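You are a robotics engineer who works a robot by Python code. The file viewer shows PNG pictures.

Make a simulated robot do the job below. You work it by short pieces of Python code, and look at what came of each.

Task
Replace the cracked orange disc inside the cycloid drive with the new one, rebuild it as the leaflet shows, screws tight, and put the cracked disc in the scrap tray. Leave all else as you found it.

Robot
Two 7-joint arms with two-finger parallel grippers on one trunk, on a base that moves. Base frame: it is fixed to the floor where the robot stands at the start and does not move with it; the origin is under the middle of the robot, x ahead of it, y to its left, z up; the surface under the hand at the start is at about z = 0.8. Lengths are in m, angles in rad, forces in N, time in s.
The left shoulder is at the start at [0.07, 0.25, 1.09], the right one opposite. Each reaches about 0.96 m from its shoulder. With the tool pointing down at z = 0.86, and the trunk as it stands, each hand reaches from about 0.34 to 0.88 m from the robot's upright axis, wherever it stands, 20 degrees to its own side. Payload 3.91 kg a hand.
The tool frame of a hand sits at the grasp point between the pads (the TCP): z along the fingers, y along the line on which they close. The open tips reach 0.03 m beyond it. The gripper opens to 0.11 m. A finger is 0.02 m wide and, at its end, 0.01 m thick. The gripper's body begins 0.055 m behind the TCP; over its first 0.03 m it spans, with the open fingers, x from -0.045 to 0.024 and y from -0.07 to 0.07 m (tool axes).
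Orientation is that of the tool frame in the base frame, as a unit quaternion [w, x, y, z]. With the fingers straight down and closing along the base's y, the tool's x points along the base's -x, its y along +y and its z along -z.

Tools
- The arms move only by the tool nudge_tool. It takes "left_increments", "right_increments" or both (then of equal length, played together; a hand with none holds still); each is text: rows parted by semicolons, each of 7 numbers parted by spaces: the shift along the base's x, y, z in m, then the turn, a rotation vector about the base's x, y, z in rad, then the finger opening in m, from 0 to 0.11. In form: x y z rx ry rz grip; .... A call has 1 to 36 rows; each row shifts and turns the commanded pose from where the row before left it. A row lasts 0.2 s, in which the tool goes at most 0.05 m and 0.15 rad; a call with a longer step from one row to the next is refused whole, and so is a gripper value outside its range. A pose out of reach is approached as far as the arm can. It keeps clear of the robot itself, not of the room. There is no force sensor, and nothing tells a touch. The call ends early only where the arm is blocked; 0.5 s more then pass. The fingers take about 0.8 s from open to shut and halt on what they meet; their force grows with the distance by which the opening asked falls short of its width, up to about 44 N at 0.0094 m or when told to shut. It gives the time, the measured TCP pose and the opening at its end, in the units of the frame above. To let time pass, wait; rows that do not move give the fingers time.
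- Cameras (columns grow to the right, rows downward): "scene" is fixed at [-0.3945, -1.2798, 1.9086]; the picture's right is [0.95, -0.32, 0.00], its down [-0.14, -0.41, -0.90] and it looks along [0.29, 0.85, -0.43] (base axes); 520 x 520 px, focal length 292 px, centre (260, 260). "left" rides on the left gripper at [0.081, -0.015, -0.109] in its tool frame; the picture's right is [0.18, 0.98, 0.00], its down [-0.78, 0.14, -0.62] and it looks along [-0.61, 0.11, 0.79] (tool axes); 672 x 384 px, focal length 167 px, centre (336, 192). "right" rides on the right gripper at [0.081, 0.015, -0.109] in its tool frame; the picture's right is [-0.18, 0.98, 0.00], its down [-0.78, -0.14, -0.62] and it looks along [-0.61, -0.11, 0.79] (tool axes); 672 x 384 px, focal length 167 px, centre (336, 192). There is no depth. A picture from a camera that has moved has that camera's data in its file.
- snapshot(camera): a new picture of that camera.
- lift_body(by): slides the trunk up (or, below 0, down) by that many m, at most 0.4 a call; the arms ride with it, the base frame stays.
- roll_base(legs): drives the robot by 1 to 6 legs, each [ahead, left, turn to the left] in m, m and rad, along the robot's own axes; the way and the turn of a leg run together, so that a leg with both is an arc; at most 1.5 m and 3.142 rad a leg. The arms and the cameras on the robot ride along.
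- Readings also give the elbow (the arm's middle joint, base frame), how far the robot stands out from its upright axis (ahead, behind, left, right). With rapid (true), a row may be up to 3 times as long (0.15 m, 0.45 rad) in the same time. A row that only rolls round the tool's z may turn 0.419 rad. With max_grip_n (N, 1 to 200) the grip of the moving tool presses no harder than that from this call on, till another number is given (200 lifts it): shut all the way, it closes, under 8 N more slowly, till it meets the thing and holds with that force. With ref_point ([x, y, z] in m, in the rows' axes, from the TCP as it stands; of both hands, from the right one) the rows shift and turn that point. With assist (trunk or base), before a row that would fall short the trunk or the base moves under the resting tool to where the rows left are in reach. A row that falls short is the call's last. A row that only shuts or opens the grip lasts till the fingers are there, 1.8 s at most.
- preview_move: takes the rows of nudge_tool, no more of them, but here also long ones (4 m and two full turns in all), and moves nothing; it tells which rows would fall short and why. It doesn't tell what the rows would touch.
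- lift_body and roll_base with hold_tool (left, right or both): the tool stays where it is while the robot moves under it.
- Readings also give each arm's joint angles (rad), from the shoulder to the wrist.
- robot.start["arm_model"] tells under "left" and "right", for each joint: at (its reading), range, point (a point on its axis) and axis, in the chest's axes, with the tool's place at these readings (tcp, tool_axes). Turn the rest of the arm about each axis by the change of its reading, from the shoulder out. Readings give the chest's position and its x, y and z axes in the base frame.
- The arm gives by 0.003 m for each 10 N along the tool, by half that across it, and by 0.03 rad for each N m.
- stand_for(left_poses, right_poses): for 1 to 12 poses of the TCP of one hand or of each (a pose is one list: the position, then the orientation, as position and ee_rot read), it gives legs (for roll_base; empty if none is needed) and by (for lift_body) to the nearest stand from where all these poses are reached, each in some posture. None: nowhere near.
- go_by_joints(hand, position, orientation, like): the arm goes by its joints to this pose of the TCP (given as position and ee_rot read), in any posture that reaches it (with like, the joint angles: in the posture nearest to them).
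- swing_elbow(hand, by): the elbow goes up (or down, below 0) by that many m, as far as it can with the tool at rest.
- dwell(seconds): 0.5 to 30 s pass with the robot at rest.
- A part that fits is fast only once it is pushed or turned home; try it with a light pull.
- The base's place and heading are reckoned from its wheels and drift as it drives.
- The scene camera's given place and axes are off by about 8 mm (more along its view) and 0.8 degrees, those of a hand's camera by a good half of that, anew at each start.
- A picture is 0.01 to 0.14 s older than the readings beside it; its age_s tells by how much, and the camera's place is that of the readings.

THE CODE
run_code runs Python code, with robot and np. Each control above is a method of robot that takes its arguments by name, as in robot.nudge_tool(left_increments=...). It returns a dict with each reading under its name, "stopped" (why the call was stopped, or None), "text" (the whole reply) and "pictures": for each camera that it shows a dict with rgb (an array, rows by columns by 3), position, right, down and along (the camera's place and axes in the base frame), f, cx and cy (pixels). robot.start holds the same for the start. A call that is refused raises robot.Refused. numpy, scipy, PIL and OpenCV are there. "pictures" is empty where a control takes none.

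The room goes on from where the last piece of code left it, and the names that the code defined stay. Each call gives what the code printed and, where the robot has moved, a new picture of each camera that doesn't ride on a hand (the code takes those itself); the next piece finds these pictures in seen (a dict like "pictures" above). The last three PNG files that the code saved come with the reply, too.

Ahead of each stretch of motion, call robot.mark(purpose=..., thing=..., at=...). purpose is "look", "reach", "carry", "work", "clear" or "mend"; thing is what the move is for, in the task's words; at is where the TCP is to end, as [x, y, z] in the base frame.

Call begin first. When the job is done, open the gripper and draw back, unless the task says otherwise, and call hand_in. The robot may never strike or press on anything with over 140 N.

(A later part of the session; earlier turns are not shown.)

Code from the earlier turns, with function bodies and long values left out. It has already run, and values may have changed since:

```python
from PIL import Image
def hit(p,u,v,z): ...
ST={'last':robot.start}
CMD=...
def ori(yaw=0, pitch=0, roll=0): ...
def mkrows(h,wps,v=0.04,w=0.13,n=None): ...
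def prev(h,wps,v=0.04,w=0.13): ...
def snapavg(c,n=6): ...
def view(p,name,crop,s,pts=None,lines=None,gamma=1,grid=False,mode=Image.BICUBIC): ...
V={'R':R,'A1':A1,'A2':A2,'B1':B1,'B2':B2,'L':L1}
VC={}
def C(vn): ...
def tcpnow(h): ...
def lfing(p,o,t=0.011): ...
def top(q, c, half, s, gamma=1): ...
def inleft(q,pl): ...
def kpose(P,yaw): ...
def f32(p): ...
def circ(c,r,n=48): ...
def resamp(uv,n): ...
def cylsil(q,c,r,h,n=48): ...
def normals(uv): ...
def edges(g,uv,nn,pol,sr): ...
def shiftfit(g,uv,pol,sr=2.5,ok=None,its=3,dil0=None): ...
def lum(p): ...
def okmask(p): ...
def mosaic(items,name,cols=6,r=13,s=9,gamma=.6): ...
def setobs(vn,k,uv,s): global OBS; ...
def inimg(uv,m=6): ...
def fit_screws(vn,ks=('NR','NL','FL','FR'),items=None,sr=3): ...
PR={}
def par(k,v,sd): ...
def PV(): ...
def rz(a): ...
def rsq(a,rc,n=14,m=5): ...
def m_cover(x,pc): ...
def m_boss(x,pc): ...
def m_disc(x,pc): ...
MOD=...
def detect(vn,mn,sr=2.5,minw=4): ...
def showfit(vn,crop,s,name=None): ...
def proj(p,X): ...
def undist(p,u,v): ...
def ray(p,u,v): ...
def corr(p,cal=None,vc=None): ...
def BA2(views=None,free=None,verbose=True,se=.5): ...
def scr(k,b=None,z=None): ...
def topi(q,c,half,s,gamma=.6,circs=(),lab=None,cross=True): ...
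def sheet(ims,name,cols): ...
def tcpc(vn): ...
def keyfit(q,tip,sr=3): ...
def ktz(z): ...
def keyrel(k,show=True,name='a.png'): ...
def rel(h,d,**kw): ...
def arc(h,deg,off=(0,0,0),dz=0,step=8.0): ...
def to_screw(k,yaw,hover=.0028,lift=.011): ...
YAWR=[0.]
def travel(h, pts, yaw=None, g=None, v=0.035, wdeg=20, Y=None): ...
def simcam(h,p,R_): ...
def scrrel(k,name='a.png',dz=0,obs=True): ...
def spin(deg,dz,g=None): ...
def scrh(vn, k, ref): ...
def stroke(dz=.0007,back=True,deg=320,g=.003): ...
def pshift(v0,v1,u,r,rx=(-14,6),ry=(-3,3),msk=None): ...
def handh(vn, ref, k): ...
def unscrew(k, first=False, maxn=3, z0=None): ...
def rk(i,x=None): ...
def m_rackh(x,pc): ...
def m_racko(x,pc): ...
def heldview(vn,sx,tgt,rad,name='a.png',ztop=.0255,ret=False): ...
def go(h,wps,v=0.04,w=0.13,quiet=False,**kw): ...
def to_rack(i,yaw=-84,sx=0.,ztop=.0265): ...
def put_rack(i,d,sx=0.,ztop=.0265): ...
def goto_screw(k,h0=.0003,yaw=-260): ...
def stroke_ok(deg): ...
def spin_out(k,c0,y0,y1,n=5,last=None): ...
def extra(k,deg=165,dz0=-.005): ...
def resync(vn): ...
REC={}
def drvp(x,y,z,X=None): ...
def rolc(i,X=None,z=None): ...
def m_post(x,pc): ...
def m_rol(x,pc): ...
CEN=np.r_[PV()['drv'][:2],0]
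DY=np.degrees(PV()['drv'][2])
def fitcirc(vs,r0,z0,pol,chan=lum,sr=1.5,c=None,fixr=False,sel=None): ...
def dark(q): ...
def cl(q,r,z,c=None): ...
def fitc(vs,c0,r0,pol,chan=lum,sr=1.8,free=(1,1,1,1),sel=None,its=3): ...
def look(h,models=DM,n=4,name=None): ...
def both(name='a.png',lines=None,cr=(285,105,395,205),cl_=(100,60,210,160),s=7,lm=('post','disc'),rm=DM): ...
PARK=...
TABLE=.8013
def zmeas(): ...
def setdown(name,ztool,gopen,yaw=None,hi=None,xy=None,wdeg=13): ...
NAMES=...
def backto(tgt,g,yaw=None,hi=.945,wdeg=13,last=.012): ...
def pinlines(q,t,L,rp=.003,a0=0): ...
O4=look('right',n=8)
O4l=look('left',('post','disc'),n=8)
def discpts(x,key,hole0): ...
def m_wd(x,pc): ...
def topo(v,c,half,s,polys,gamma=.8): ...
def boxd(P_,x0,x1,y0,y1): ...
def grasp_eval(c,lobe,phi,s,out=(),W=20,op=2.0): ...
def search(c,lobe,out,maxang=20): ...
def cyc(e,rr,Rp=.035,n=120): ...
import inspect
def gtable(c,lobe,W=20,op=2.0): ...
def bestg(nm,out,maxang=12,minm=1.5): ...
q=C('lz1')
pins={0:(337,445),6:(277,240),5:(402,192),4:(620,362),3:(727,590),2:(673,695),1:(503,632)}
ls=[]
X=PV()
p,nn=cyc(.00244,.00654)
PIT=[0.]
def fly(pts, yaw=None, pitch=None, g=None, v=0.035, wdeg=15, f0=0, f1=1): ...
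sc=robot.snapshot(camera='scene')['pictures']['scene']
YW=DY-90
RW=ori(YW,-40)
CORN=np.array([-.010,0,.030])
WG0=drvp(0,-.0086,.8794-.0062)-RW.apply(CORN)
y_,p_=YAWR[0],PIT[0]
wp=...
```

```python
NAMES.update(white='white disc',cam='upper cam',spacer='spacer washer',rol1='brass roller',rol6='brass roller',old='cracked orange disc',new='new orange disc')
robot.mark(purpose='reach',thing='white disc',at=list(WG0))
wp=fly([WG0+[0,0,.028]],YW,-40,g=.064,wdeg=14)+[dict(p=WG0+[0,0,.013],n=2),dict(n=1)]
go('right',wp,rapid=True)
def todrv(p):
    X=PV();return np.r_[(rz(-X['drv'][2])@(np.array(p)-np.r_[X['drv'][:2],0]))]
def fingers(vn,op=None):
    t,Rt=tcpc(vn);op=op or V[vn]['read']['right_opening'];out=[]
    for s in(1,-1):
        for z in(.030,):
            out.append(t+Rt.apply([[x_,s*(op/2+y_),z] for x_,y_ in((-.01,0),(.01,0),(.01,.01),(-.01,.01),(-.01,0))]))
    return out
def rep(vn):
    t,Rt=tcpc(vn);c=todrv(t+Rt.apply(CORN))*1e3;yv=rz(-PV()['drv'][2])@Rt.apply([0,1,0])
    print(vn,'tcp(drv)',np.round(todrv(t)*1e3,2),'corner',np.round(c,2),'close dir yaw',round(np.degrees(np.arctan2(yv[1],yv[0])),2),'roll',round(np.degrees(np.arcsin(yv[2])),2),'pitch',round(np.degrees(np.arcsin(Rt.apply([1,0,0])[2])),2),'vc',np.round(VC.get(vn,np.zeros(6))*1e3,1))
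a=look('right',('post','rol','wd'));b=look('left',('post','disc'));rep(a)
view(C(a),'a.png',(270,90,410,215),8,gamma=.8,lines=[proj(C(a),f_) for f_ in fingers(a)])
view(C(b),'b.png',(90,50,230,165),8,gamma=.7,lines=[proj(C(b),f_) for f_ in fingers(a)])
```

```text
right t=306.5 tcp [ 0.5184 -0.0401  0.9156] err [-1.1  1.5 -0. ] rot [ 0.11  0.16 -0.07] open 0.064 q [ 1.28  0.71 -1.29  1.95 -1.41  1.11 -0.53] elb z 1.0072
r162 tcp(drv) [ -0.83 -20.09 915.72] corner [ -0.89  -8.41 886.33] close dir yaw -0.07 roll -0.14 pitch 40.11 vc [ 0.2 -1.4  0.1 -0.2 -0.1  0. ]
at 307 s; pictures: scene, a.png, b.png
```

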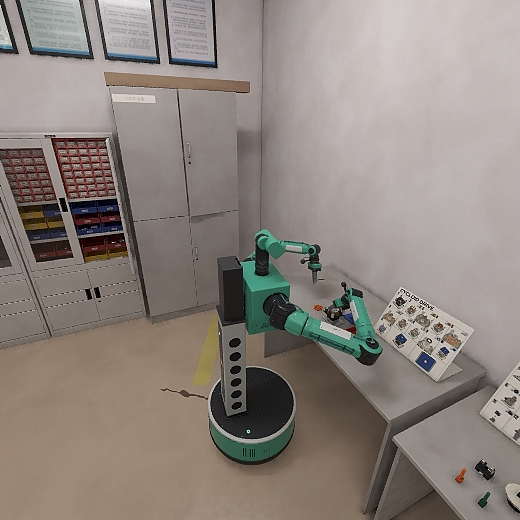

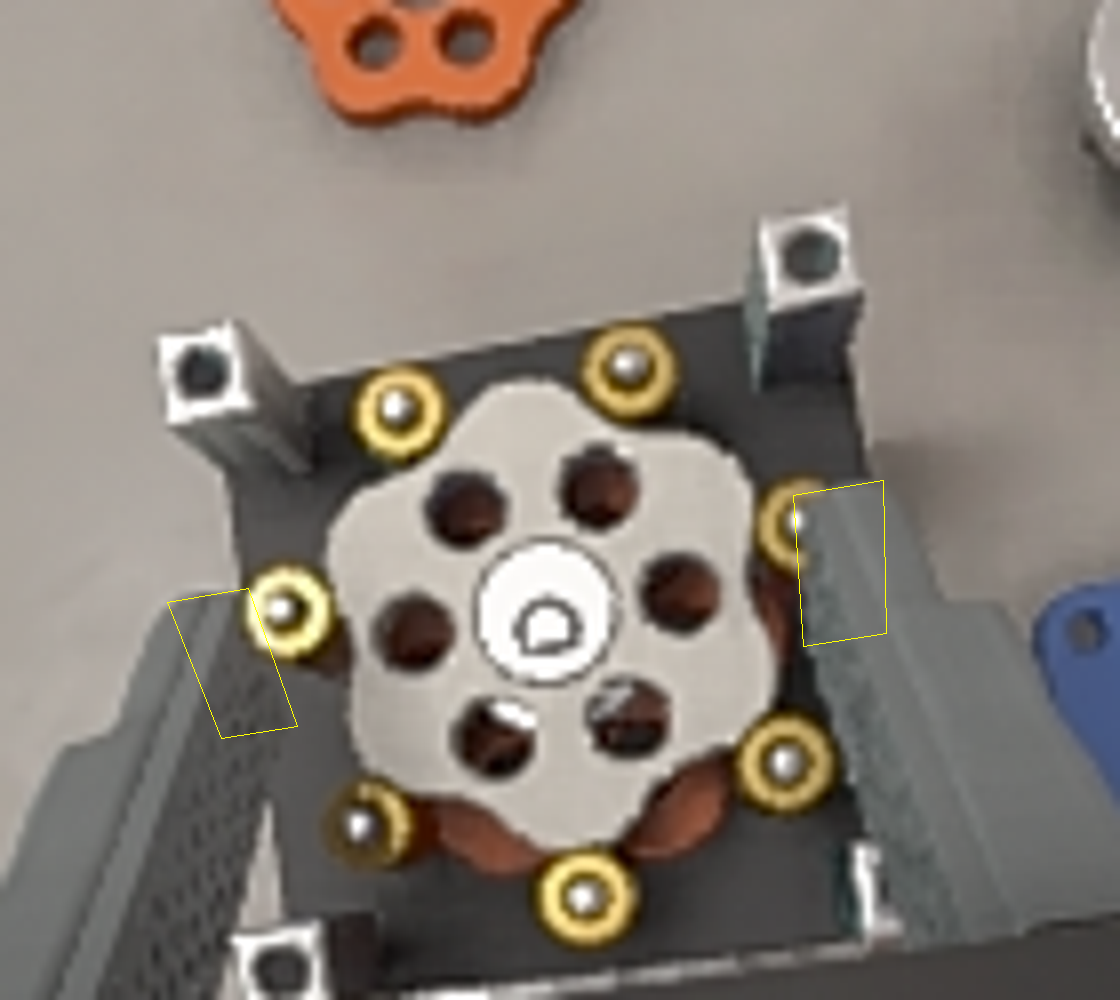

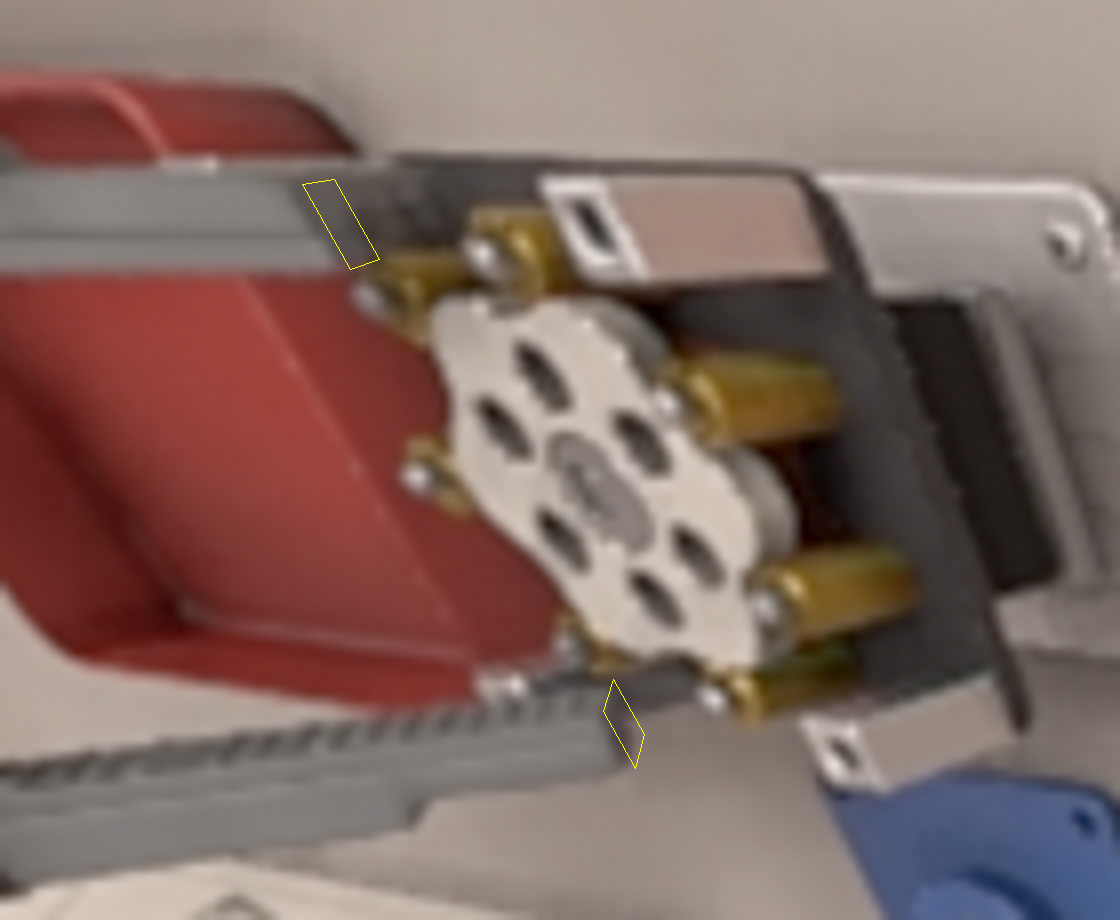

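```python
W0=a
BA2(views=[O4,O4l,W0],free=['wd'],verbose=True)
X=PV();print('wd drv',todrv([*X['wd'][:2],X['wd'][3]])*1e3,np.degrees(X['wd'][2]-X['drv'][2]))
p,nn=cyc(X['prof'][0],X['prof'][1],n=720);pd=np.array([todrv(x_) for x_ in p@rz(X['wd'][2]).T+[*X['wd'][:2],0]])*1e3
m=pd[:,1]<0;i1=np.where(m)[0][pd[m,0].argmax()];i2=np.where(m)[0][pd[m,0].argmin()];print(pd[i1],pd[i2])
xm=(pd[i1,0]+pd[i2,0])/2e3
WG0=drvp(xm,-.0085,.8794-.0062)-RW.apply(CORN)
resync(W0);rep(W0)
go('right',[dict(p=WG0+[0,0,.008],n=1),dict(p=WG0,n=2),dict(n=1)])
a=look('right',('post','rol','wd'));b=look('left',('post','disc'));rep(a)
view(C(a),'a.png',(270,90,410,215),8,gamma=.7,lines=[proj(C(a),f_) for f_ in fingers(a)])
view(C(b),'b.png',(90,50,230,165),8,gamma=.7)
```

```text
cost 151.1415764074599 914
vr160 [ 0.05 -0.49  1.3  -0.07 -0.03  0.21] 
vl161 [-1.14 -1.89  0.72 -0.52  0.34 -0.53] 
wd [517.22 -19.41 611.37 879.33] [0.05 0.05 2.36 0.12]
vr162 [ 0.25 -1.38  0.11 -0.23 -0.09  0.01] 
wd drv [ -0.0399   1.9962 879.3346] 29.258976364076585
[28.0532 -8.3823  0.    ] [-28.393   -7.8992   0.    ]
r162 tcp(drv) [ -0.82 -20.09 915.7 ] corner [ -0.88  -8.41 886.31] close dir yaw -0.07 roll -0.14 pitch 40.11 vc [ 0.2 -1.4  0.1 -0.2 -0.1  0. ]
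right t=307.4 tcp [ 0.5188 -0.0402  0.9029] err [-0.5  1.2  0.3] rot [0.09 0.12 0.05] open 0.064 q [ 1.26  0.71 -1.3   1.94 -1.42  1.1  -0.55] elb z 1.0025
r164 tcp(drv) [  0.53 -19.96 903.13] corner [  0.48  -8.29 873.74] close dir yaw 0.03 roll -0.1 pitch 40.09 vc [ 1.2 -0.9  0.3 -0.2 -0.2 -0.2]
at 307 s; pictures: scene, a.png, b.png
```

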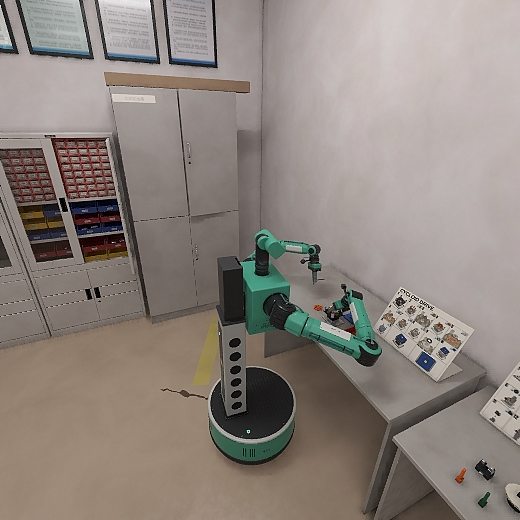

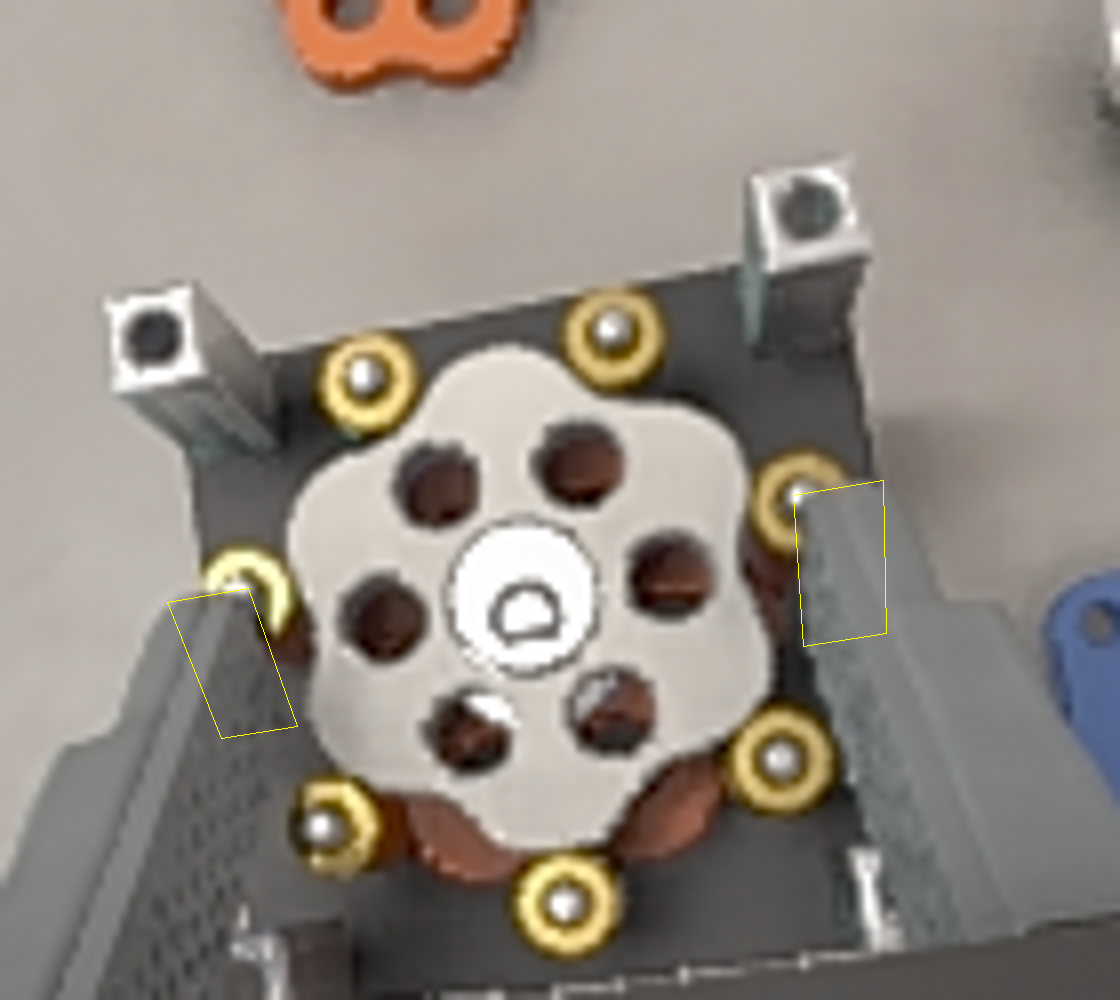

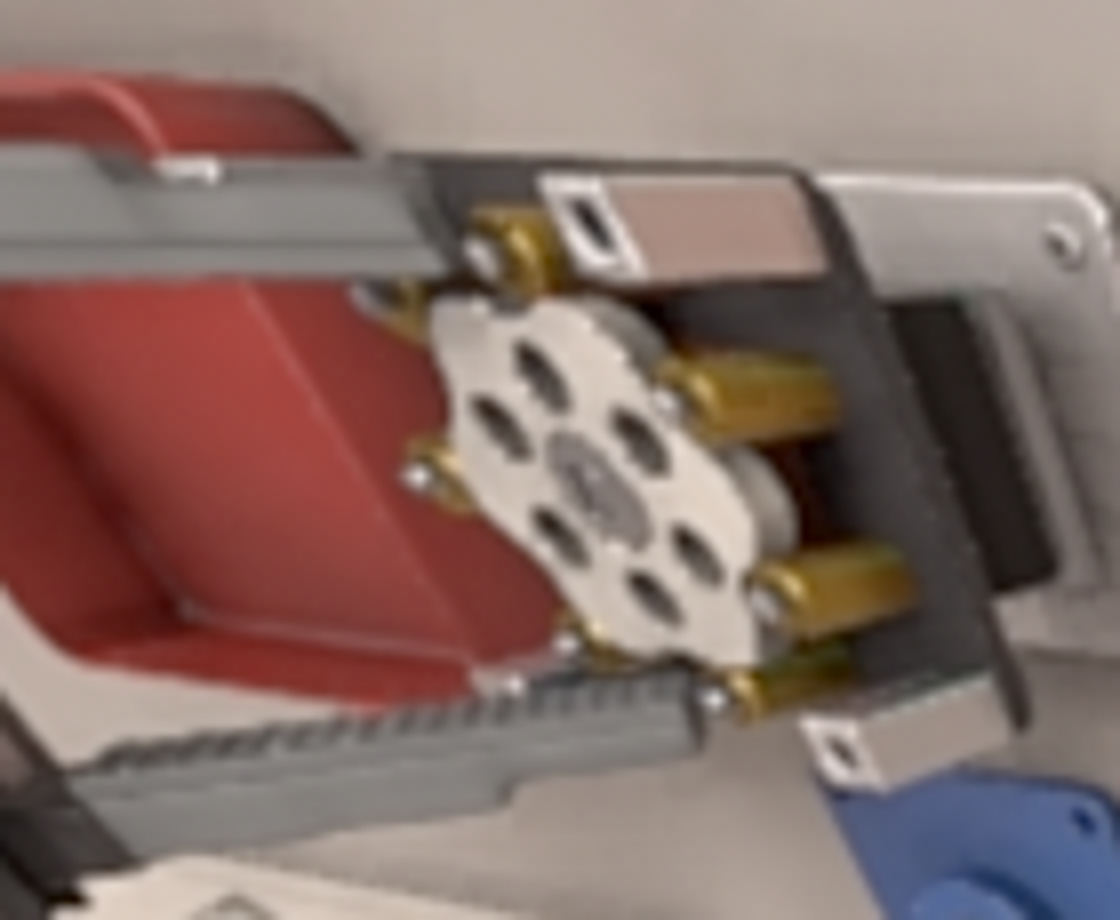

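```python
W1=a
def dshift(d): return rz(PV()['drv'][2])@np.array(d,float)
go('right',[rel('right',dshift([-.9,-.1,-.6]),n=1,g=.060),dict(g=.0505,n=1),dict(n=2)])
a=look('right',('post','rol','wd'));b=look('left',('post','disc'));rep(a)
def refit(vs,key,verbose=False):
    old=PR[key][0].copy();BA2(views=list(vs),free=[key],verbose=verbose);r=PR[key][0].copy();PR[key][0]=old;return r
r=refit([a],'wd');print('wd drv',todrv([*r[:2],r[3]])*1e3,np.degrees(r[2]-X['drv'][2]))
REC['white']=dict(seat=(a,b),cmd=CMD['right']['p'].copy(),yaw=YAWR[0])
view(C(a),'a.png',(270,90,410,215),8,gamma=.7,lines=[proj(C(a),f_) for f_ in fingers(a)])
view(C(b),'b.png',(90,50,230,165),8,gamma=.7)
```

```text
right t=308.3 tcp [ 0.5184 -0.0403  0.9031] err [-0.1  1.3  1.1] rot [0.04 0.17 0.05] open 0.055 q [ 1.26  0.71 -1.3   1.94 -1.42  1.1  -0.55] elb z 1.0025
r166 tcp(drv) [  0.1  -20.03 903.19] corner [  0.01  -8.38 873.79] close dir yaw 0.03 roll -0.16 pitch 40.05 vc [ 1.2 -0.9  0.1 -0.2 -0.2 -0.2]
wd drv [  0.1385   2.2012 878.8812] 29.541646983850153
at 308 s; pictures: scene, a.png, b.png
```

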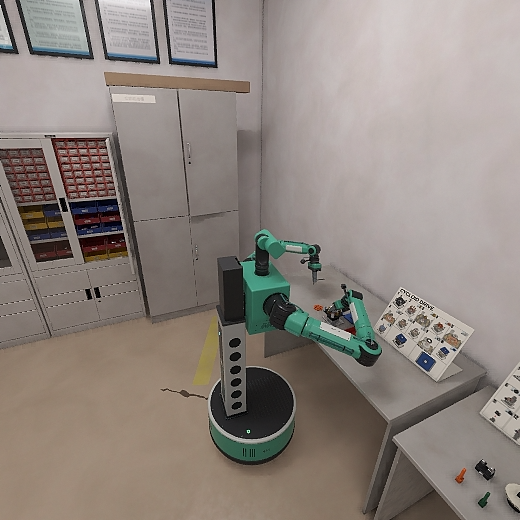

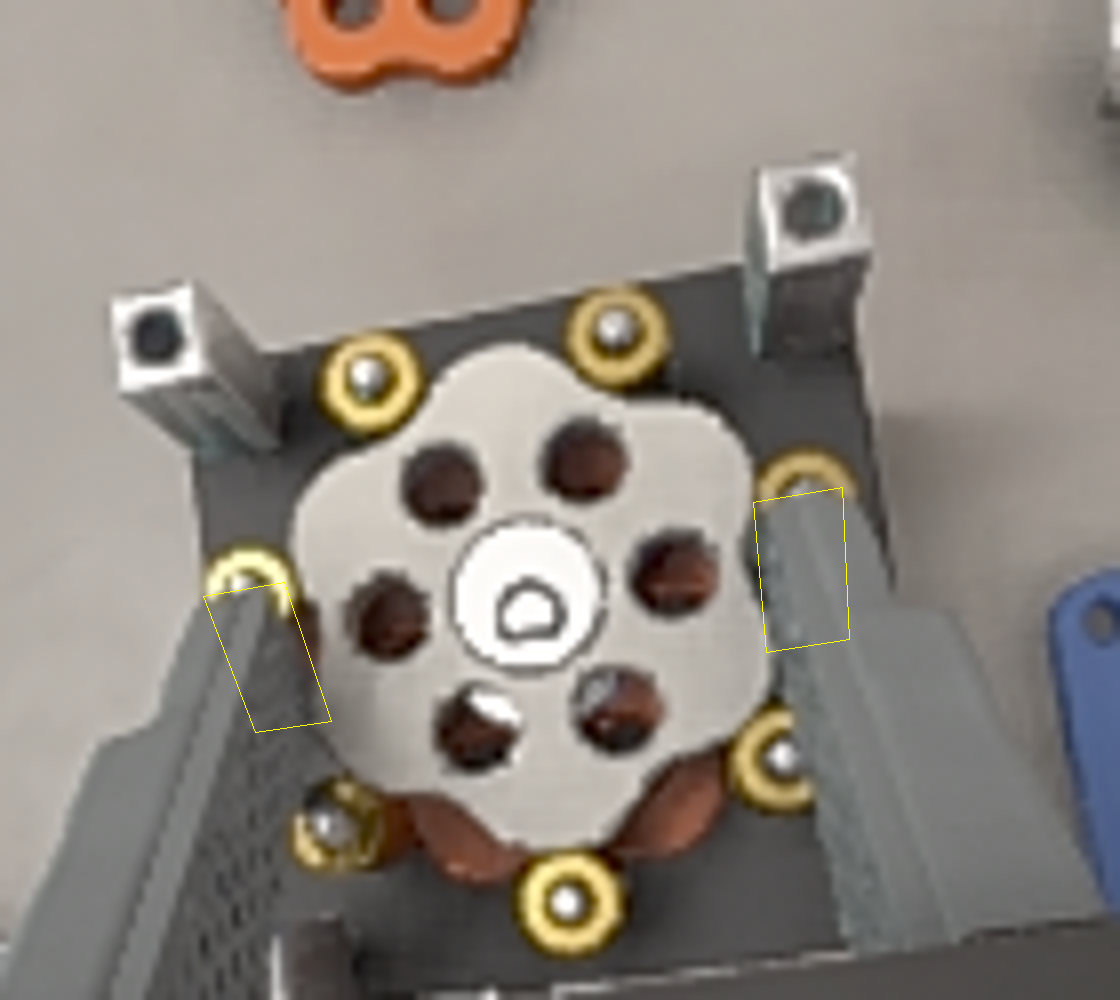

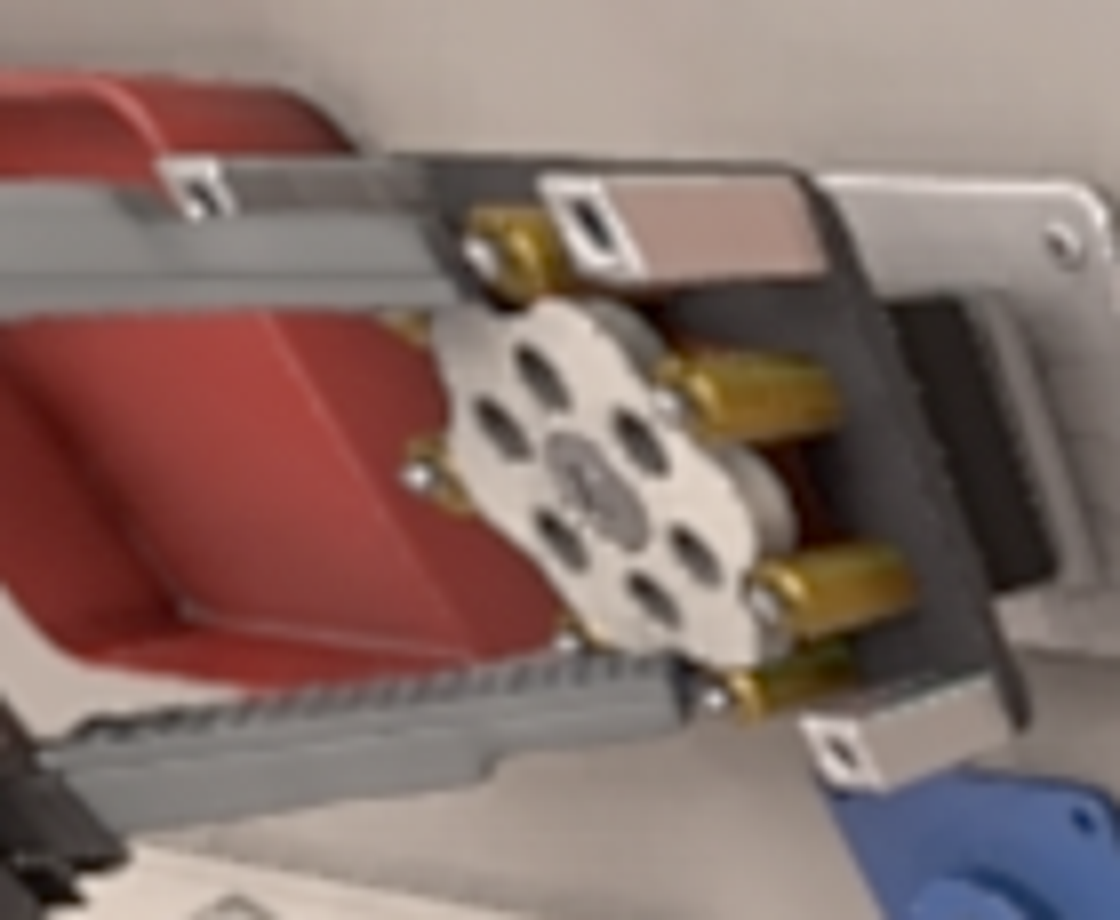

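```python
robot.mark(purpose='carry',thing='white disc',at=[.36,.15,.831])
go('right',[rel('right',[0,0,4],n=2),rel('right',[0,0,13],n=2),dict(n=1)])
a=look('right',('post',));b=look('left',('post','disc'));rep(a)
REC['white']['up']=[(13,a,b)]
view(C(a),'a.png',(270,90,410,215),8,gamma=.7)
view(C(b),'b.png',(90,50,230,165),8,gamma=.7)
```

```text
right t=309.8 tcp [ 0.5178 -0.0417  0.9165] err [-0.7 -0.1  1.5] rot [ 0.06  0.31 -0.08] open 0.055 q [ 1.3   0.72 -1.31  1.95 -1.39  1.1  -0.54] elb z 1.0099
r168 tcp(drv) [ -0.12 -20.97 915.64] corner [ -0.25  -9.3  886.25] close dir yaw -0.08 roll -0.28 pitch 40.08 vc [ 1.6 -0.6 -0.9 -0.1 -0.4  0.1]
at 310 s; pictures: scene, a.png, b.png
```

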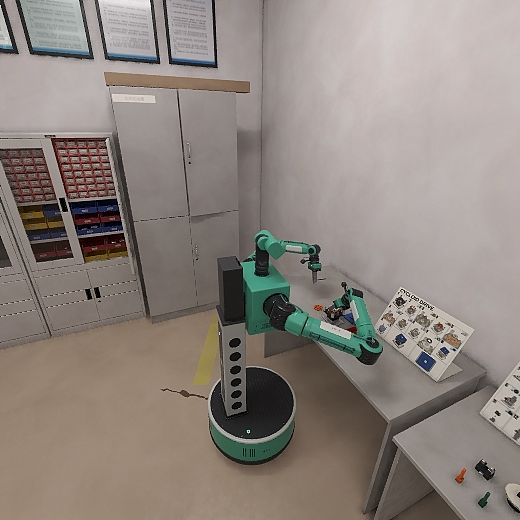

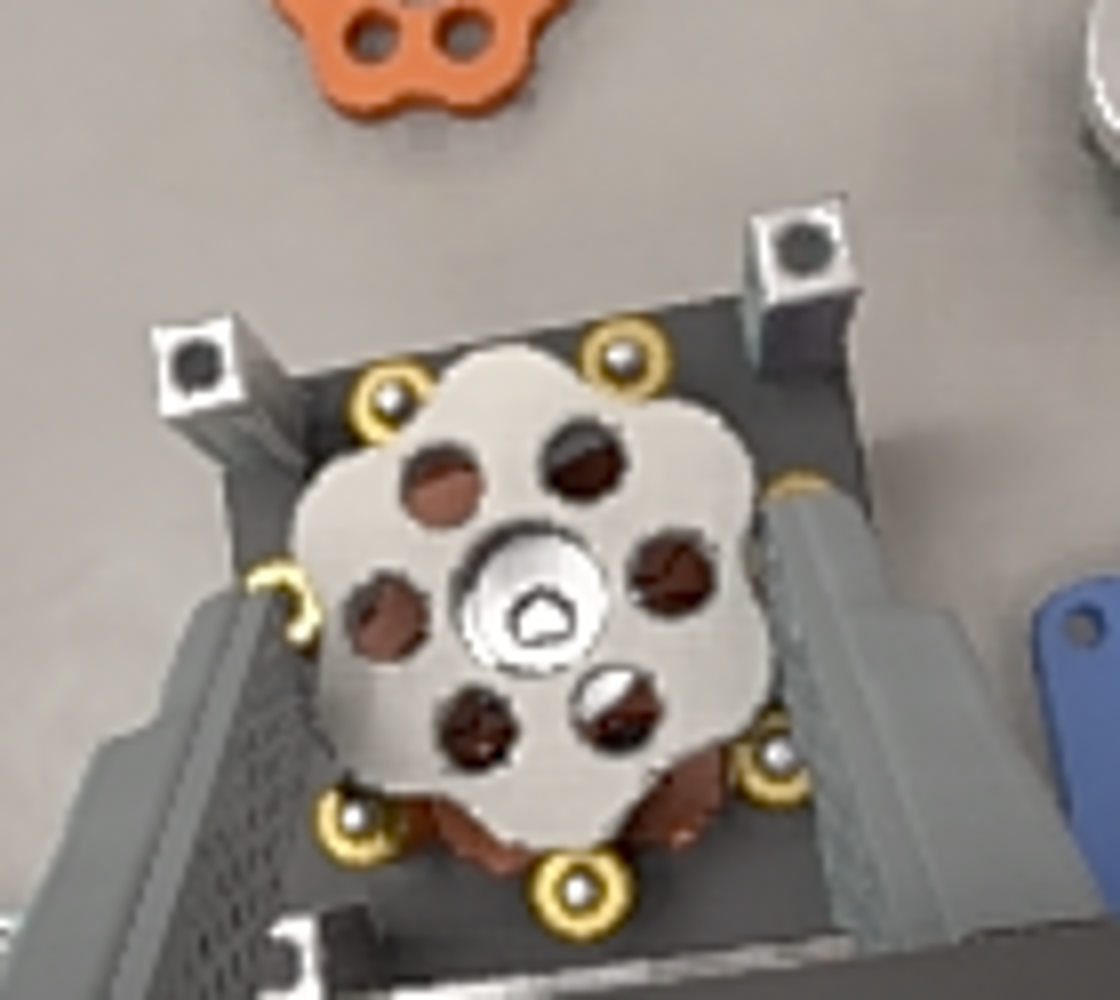

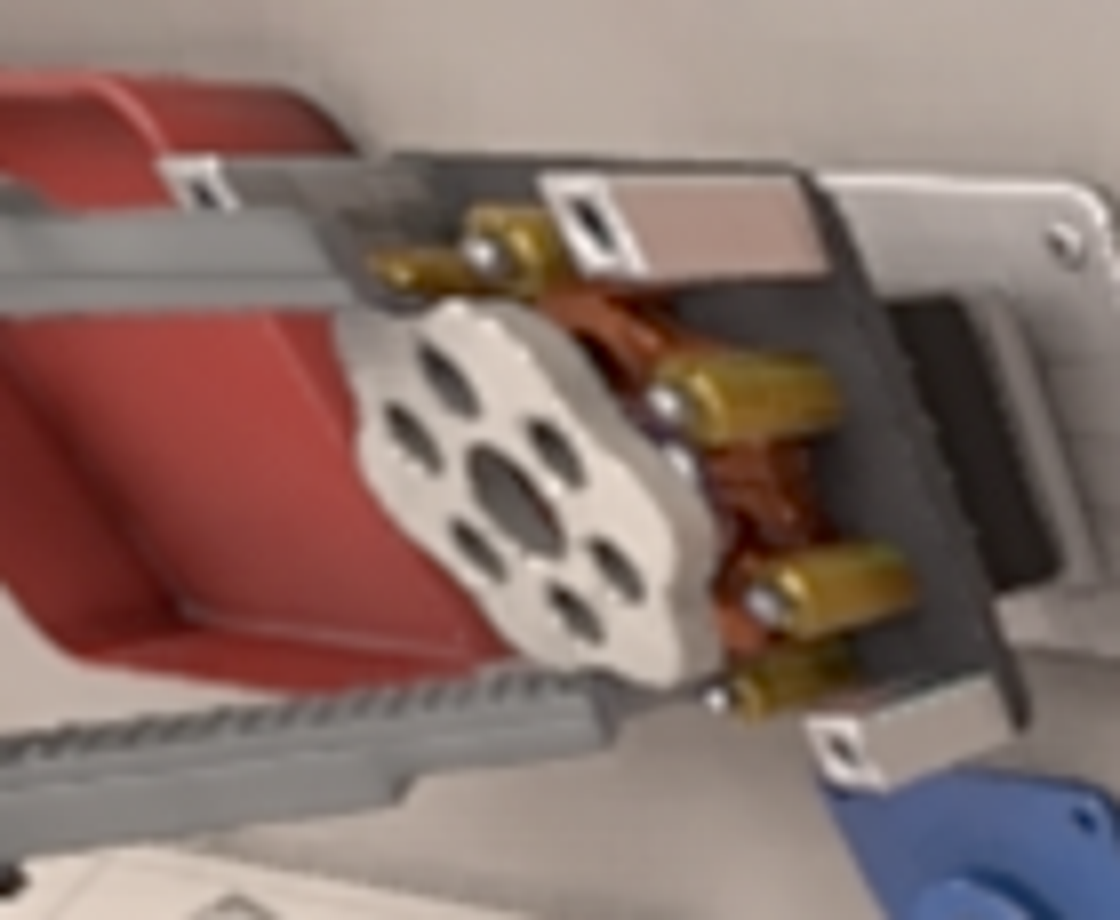

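```python
p0=CMD['right']['p'].copy();PARK['white']=np.array([.365,.145]);xy=PARK['white'];zt=TABLE+.0294+.0012
wp=[dict(p=p0+[0,0,.018],n=1)];CMD['right']['p']=p0+[0,0,.018]
wp+=fly([np.r_[p0[:2]*.85+xy*.15,.94],np.r_[p0[:2]*.25+xy*.75,.935],np.r_[xy,.90],np.r_[xy,zt+.025]],v=.033)+[dict(p=np.r_[xy,zt+.005],n=2),dict(n=1)]
CMD['right']['p']=p0
go('right',wp,rapid=True)
a=look('right',());print(zmeas())
view(C(a),'a.png',(270,90,410,215),8,gamma=.7)
```

```text
right t=312.5 tcp [0.3656 0.1472 0.8359] err [ 0.6  2.2 -1. ] rot [0.01 0.15 0.11] open 0.055 q [ 1.23  0.28 -1.56  2.09 -2.    0.96  0.14] elb z 0.9578
0.8370391209331551
at 313 s; pictures: scene, a.png
```

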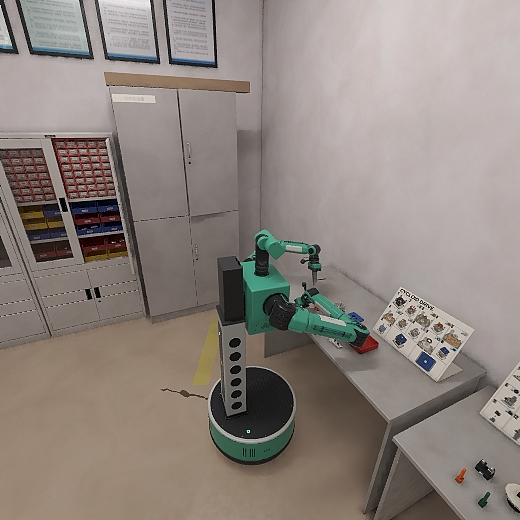

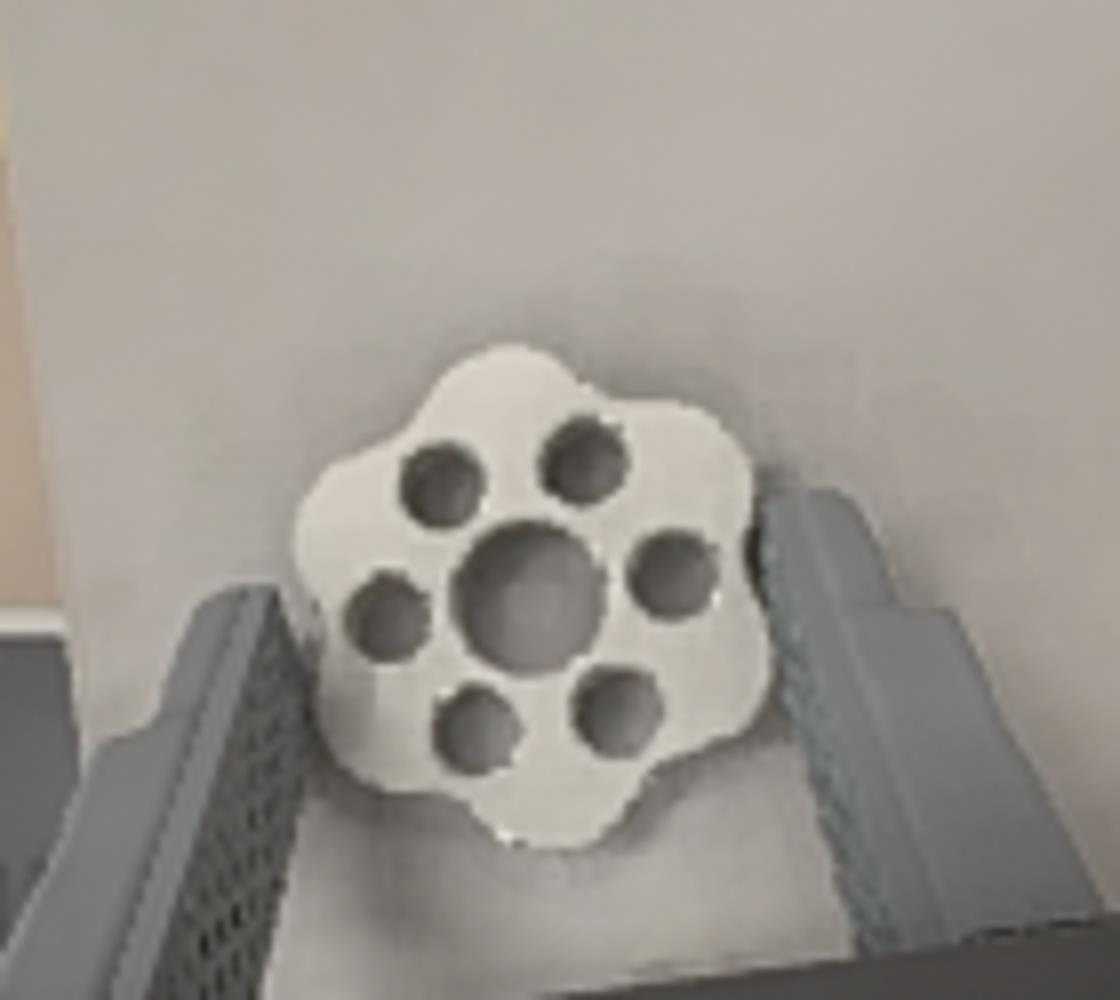

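```python
def putdown(name,zt,gopen,press=.0006,crop=(270,90,410,215),s=5):
    z0=zmeas();go('right',[rel('right',[0,0,(zt-press-z0)*1e3],n=2),dict(n=1)]);print('z',z0,zmeas(),'goal',zt)
    a=look('right',());REC[name]['park']=dict(v=a,cmd=CMD['right']['p'].copy(),yaw=YAWR[0],pit=PIT[0])
    robot.mark(purpose='clear',thing=NAMES[name],at=list(CMD['right']['p']+[0,0,.03]))
    go('right',[dict(g=gopen,n=1)],quiet=True)
    b=look('right',());REC[name]['park']['open']=b
    sheet([np.array(view(V[v],None,crop,s,gamma=.8)) for v in(a,b)],'c.png',2)
    CMD['right']['p']=.5*(ST['right'][0]+np.array(ST['move']['right_position']))
    REC[name]['park']['p']=CMD['right']['p'].copy();print('parked at',CMD['right']['p'])
putdown('white',zt,.066)
```

```text
right t=313.2 tcp [0.3643 0.1461 0.8324] err [-0.7  1.1  1.2] rot [ 0.06  0.16 -0.09] open 0.055 q [ 1.22  0.28 -1.57  2.08 -2.01  0.96  0.14] elb z 0.9566
z 0.8370391209331551 0.8317437119419115 goal 0.8319
parked at [0.3641 0.146  0.8318]
at 314 s; pictures: scene, c.png
```

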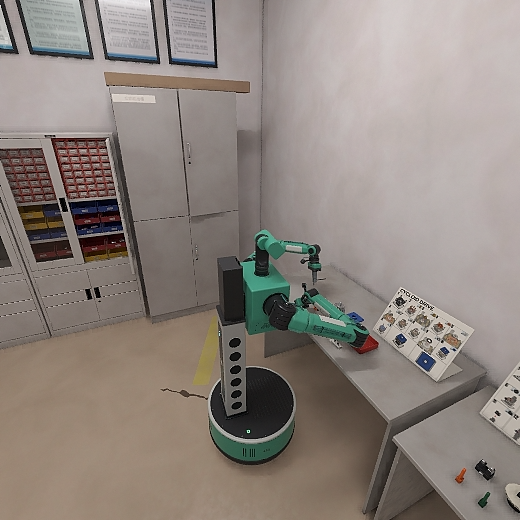

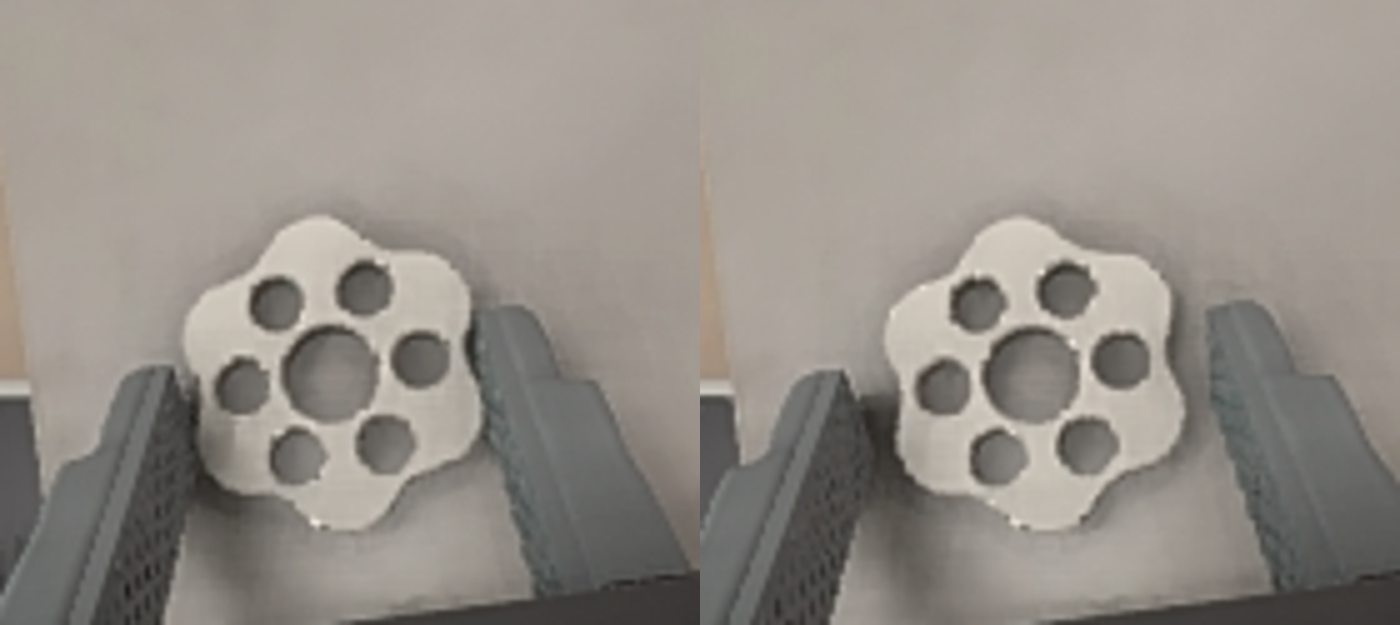

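```python
def back(tgt,g,yaw=None,pitch=None,hi=.94,last=.014,wdeg=15,up0=.022,v=.035):
    p0=CMD['right']['p'].copy();up=p0+[0,0,up0];CMD['right']['p']=up
    wp=[dict(p=up,n=1)]+fly([np.r_[p0[:2]*.93+tgt[:2]*.07,max(hi-.04,up[2]+.005)],np.r_[p0[:2]*.7+tgt[:2]*.3,hi-.003],np.r_[p0[:2]*.1+tgt[:2]*.9,hi+.003],tgt+[0,0,last]],yaw=yaw,pitch=pitch,g=g,v=v,wdeg=wdeg)+[dict(p=tgt,n=2),dict(n=1)]
    CMD['right']['p']=p0;go('right',wp,rapid=True)
CG0=drvp(0,.0022,.8743)-RW.apply(CORN)
robot.mark(purpose='reach',thing='upper cam',at=list(CG0))
back(CG0+[0,0,.012],.028)
a=look('right',('post','rol'));b=look('left',('post','disc'));rep(a);C0=a;C0l=b
view(C(a),'a.png',(270,90,410,215),8,gamma=.7,lines=[proj(C(a),f_) for f_ in fingers(a)])
view(C(b),'b.png',(90,50,230,165),8,gamma=.7)
```

```text
right t=316.6 tcp [ 0.5165 -0.0331  0.9151] err [-1.9 -2.3 -0.6] rot [-0.01  0.14 -0.05] open 0.0282 q [ 1.32  0.7  -1.32  1.95 -1.4   1.1  -0.51] elb z 1.0127
r173 tcp(drv) [ -0.37 -11.41 915.23] corner [ -0.42   0.22 885.82] close dir yaw -0.06 roll -0.12 pitch 40.0 vc [ 1.6  0.3  0.2  0.  -0.3 -0.1]
at 317 s; pictures: scene, a.png, b.png
```

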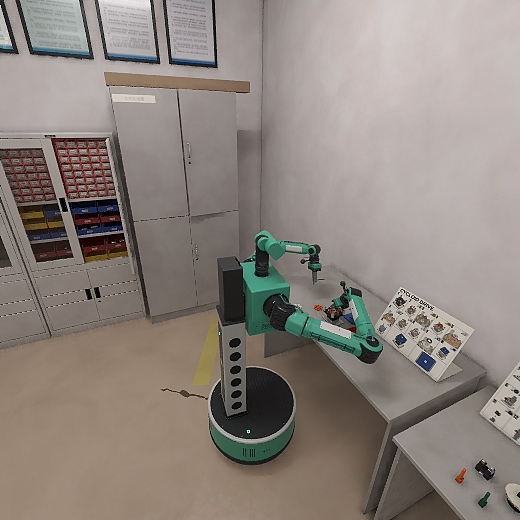

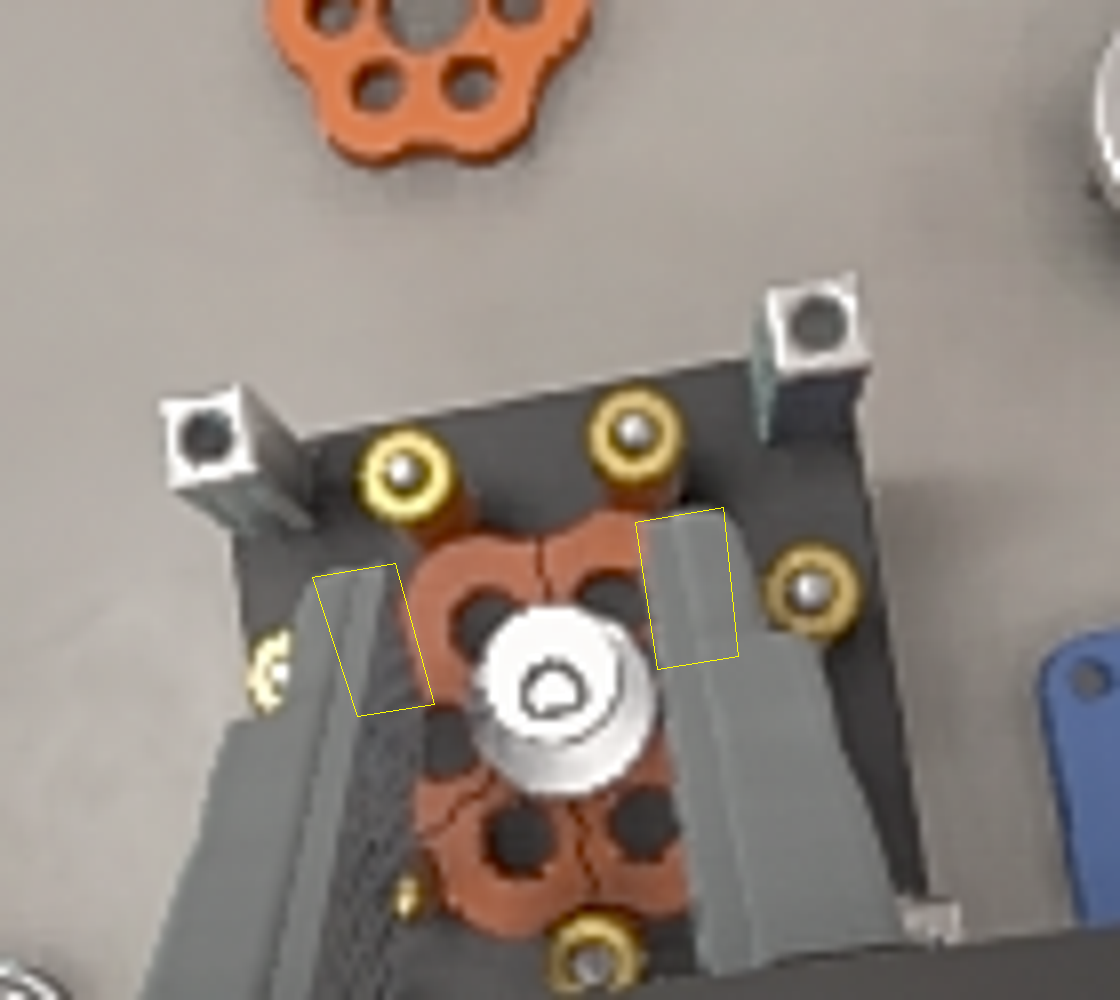

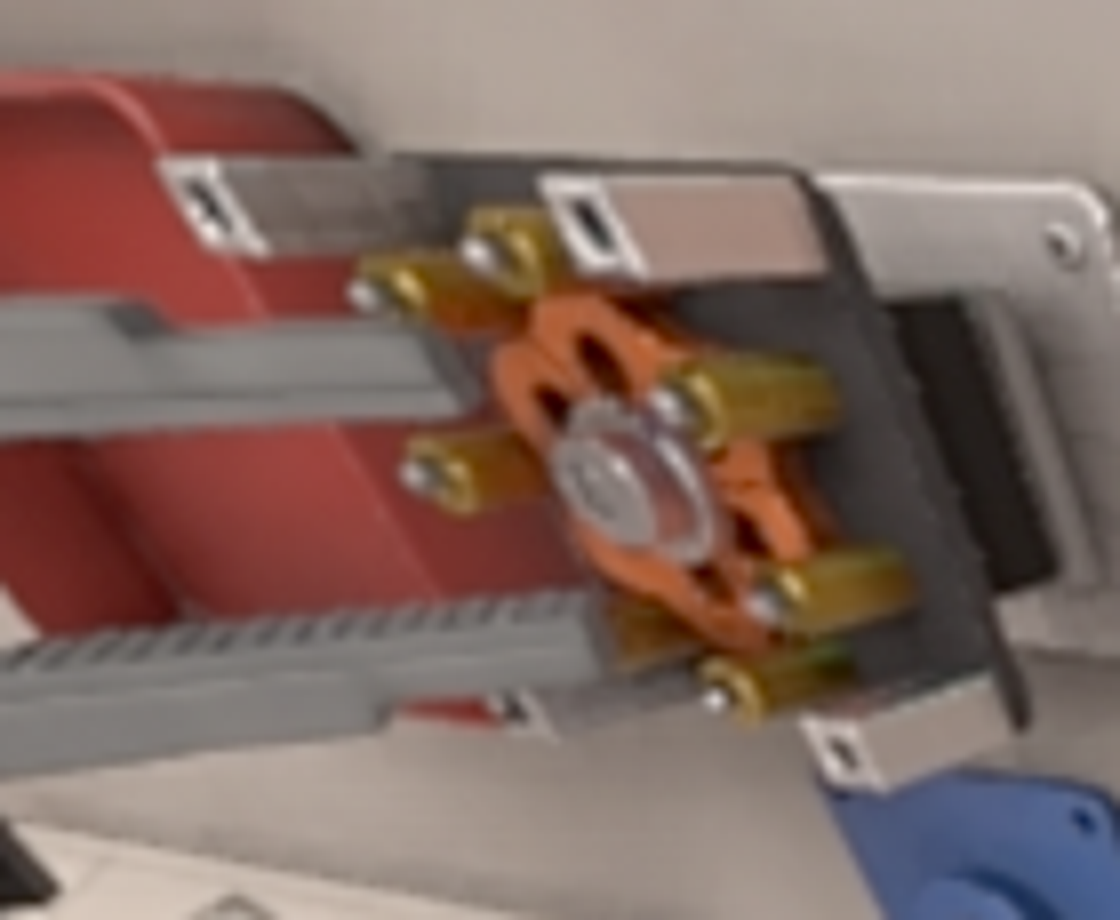

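```python
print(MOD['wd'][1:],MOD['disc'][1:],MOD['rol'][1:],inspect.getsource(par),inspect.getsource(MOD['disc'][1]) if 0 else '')
par('od',np.r_[drvp(0,-.0023,0)[:2],np.radians(DY),.869],np.array([.003,.003,.1,.01]))
def m_od(x,pc):
    p,nn=discpts(x,'od',0.);return p,nn,np.ones(len(p),bool)
def orange(a): return a[...,0]-a[...,2]
MOD['od']=(m_od,MOD['disc'][1],MOD['disc'][2],MOD['disc'][3])
print(PR['od'],PR['wd'])
zs=(.866,.868,.870,.872)
ims=[]
for z in zs:
    X=PV();X['od']=X['od'].copy();X['od'][3]=z;p=m_od(X,None)[0]
    ims.append(np.array(view(C(C0l),None,(140,75,205,140),9,gamma=.7,lines=[proj(C(C0l),p[:72])]+[proj(C(C0l),p[72+12*k:84+12*k]) for k in range(6)])))
sheet(ims,'a.png',2)
cam=fitc([C0,C0l],drvp(0,.0022,.8793),.009,1);print('cam',np.round(todrv(cam[:3])*1e3,2),cam[3])
```

```text
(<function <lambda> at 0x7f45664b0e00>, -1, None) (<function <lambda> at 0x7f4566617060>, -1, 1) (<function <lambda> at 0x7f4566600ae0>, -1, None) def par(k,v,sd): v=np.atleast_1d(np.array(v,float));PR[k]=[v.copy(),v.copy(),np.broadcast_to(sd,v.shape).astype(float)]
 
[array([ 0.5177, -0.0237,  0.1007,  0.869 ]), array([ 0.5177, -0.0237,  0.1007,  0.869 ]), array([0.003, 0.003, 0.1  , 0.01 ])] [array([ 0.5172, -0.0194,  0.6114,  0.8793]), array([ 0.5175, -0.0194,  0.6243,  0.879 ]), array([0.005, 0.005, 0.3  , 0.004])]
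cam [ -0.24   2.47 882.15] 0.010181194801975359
at 317 s; pictures: a.png
```

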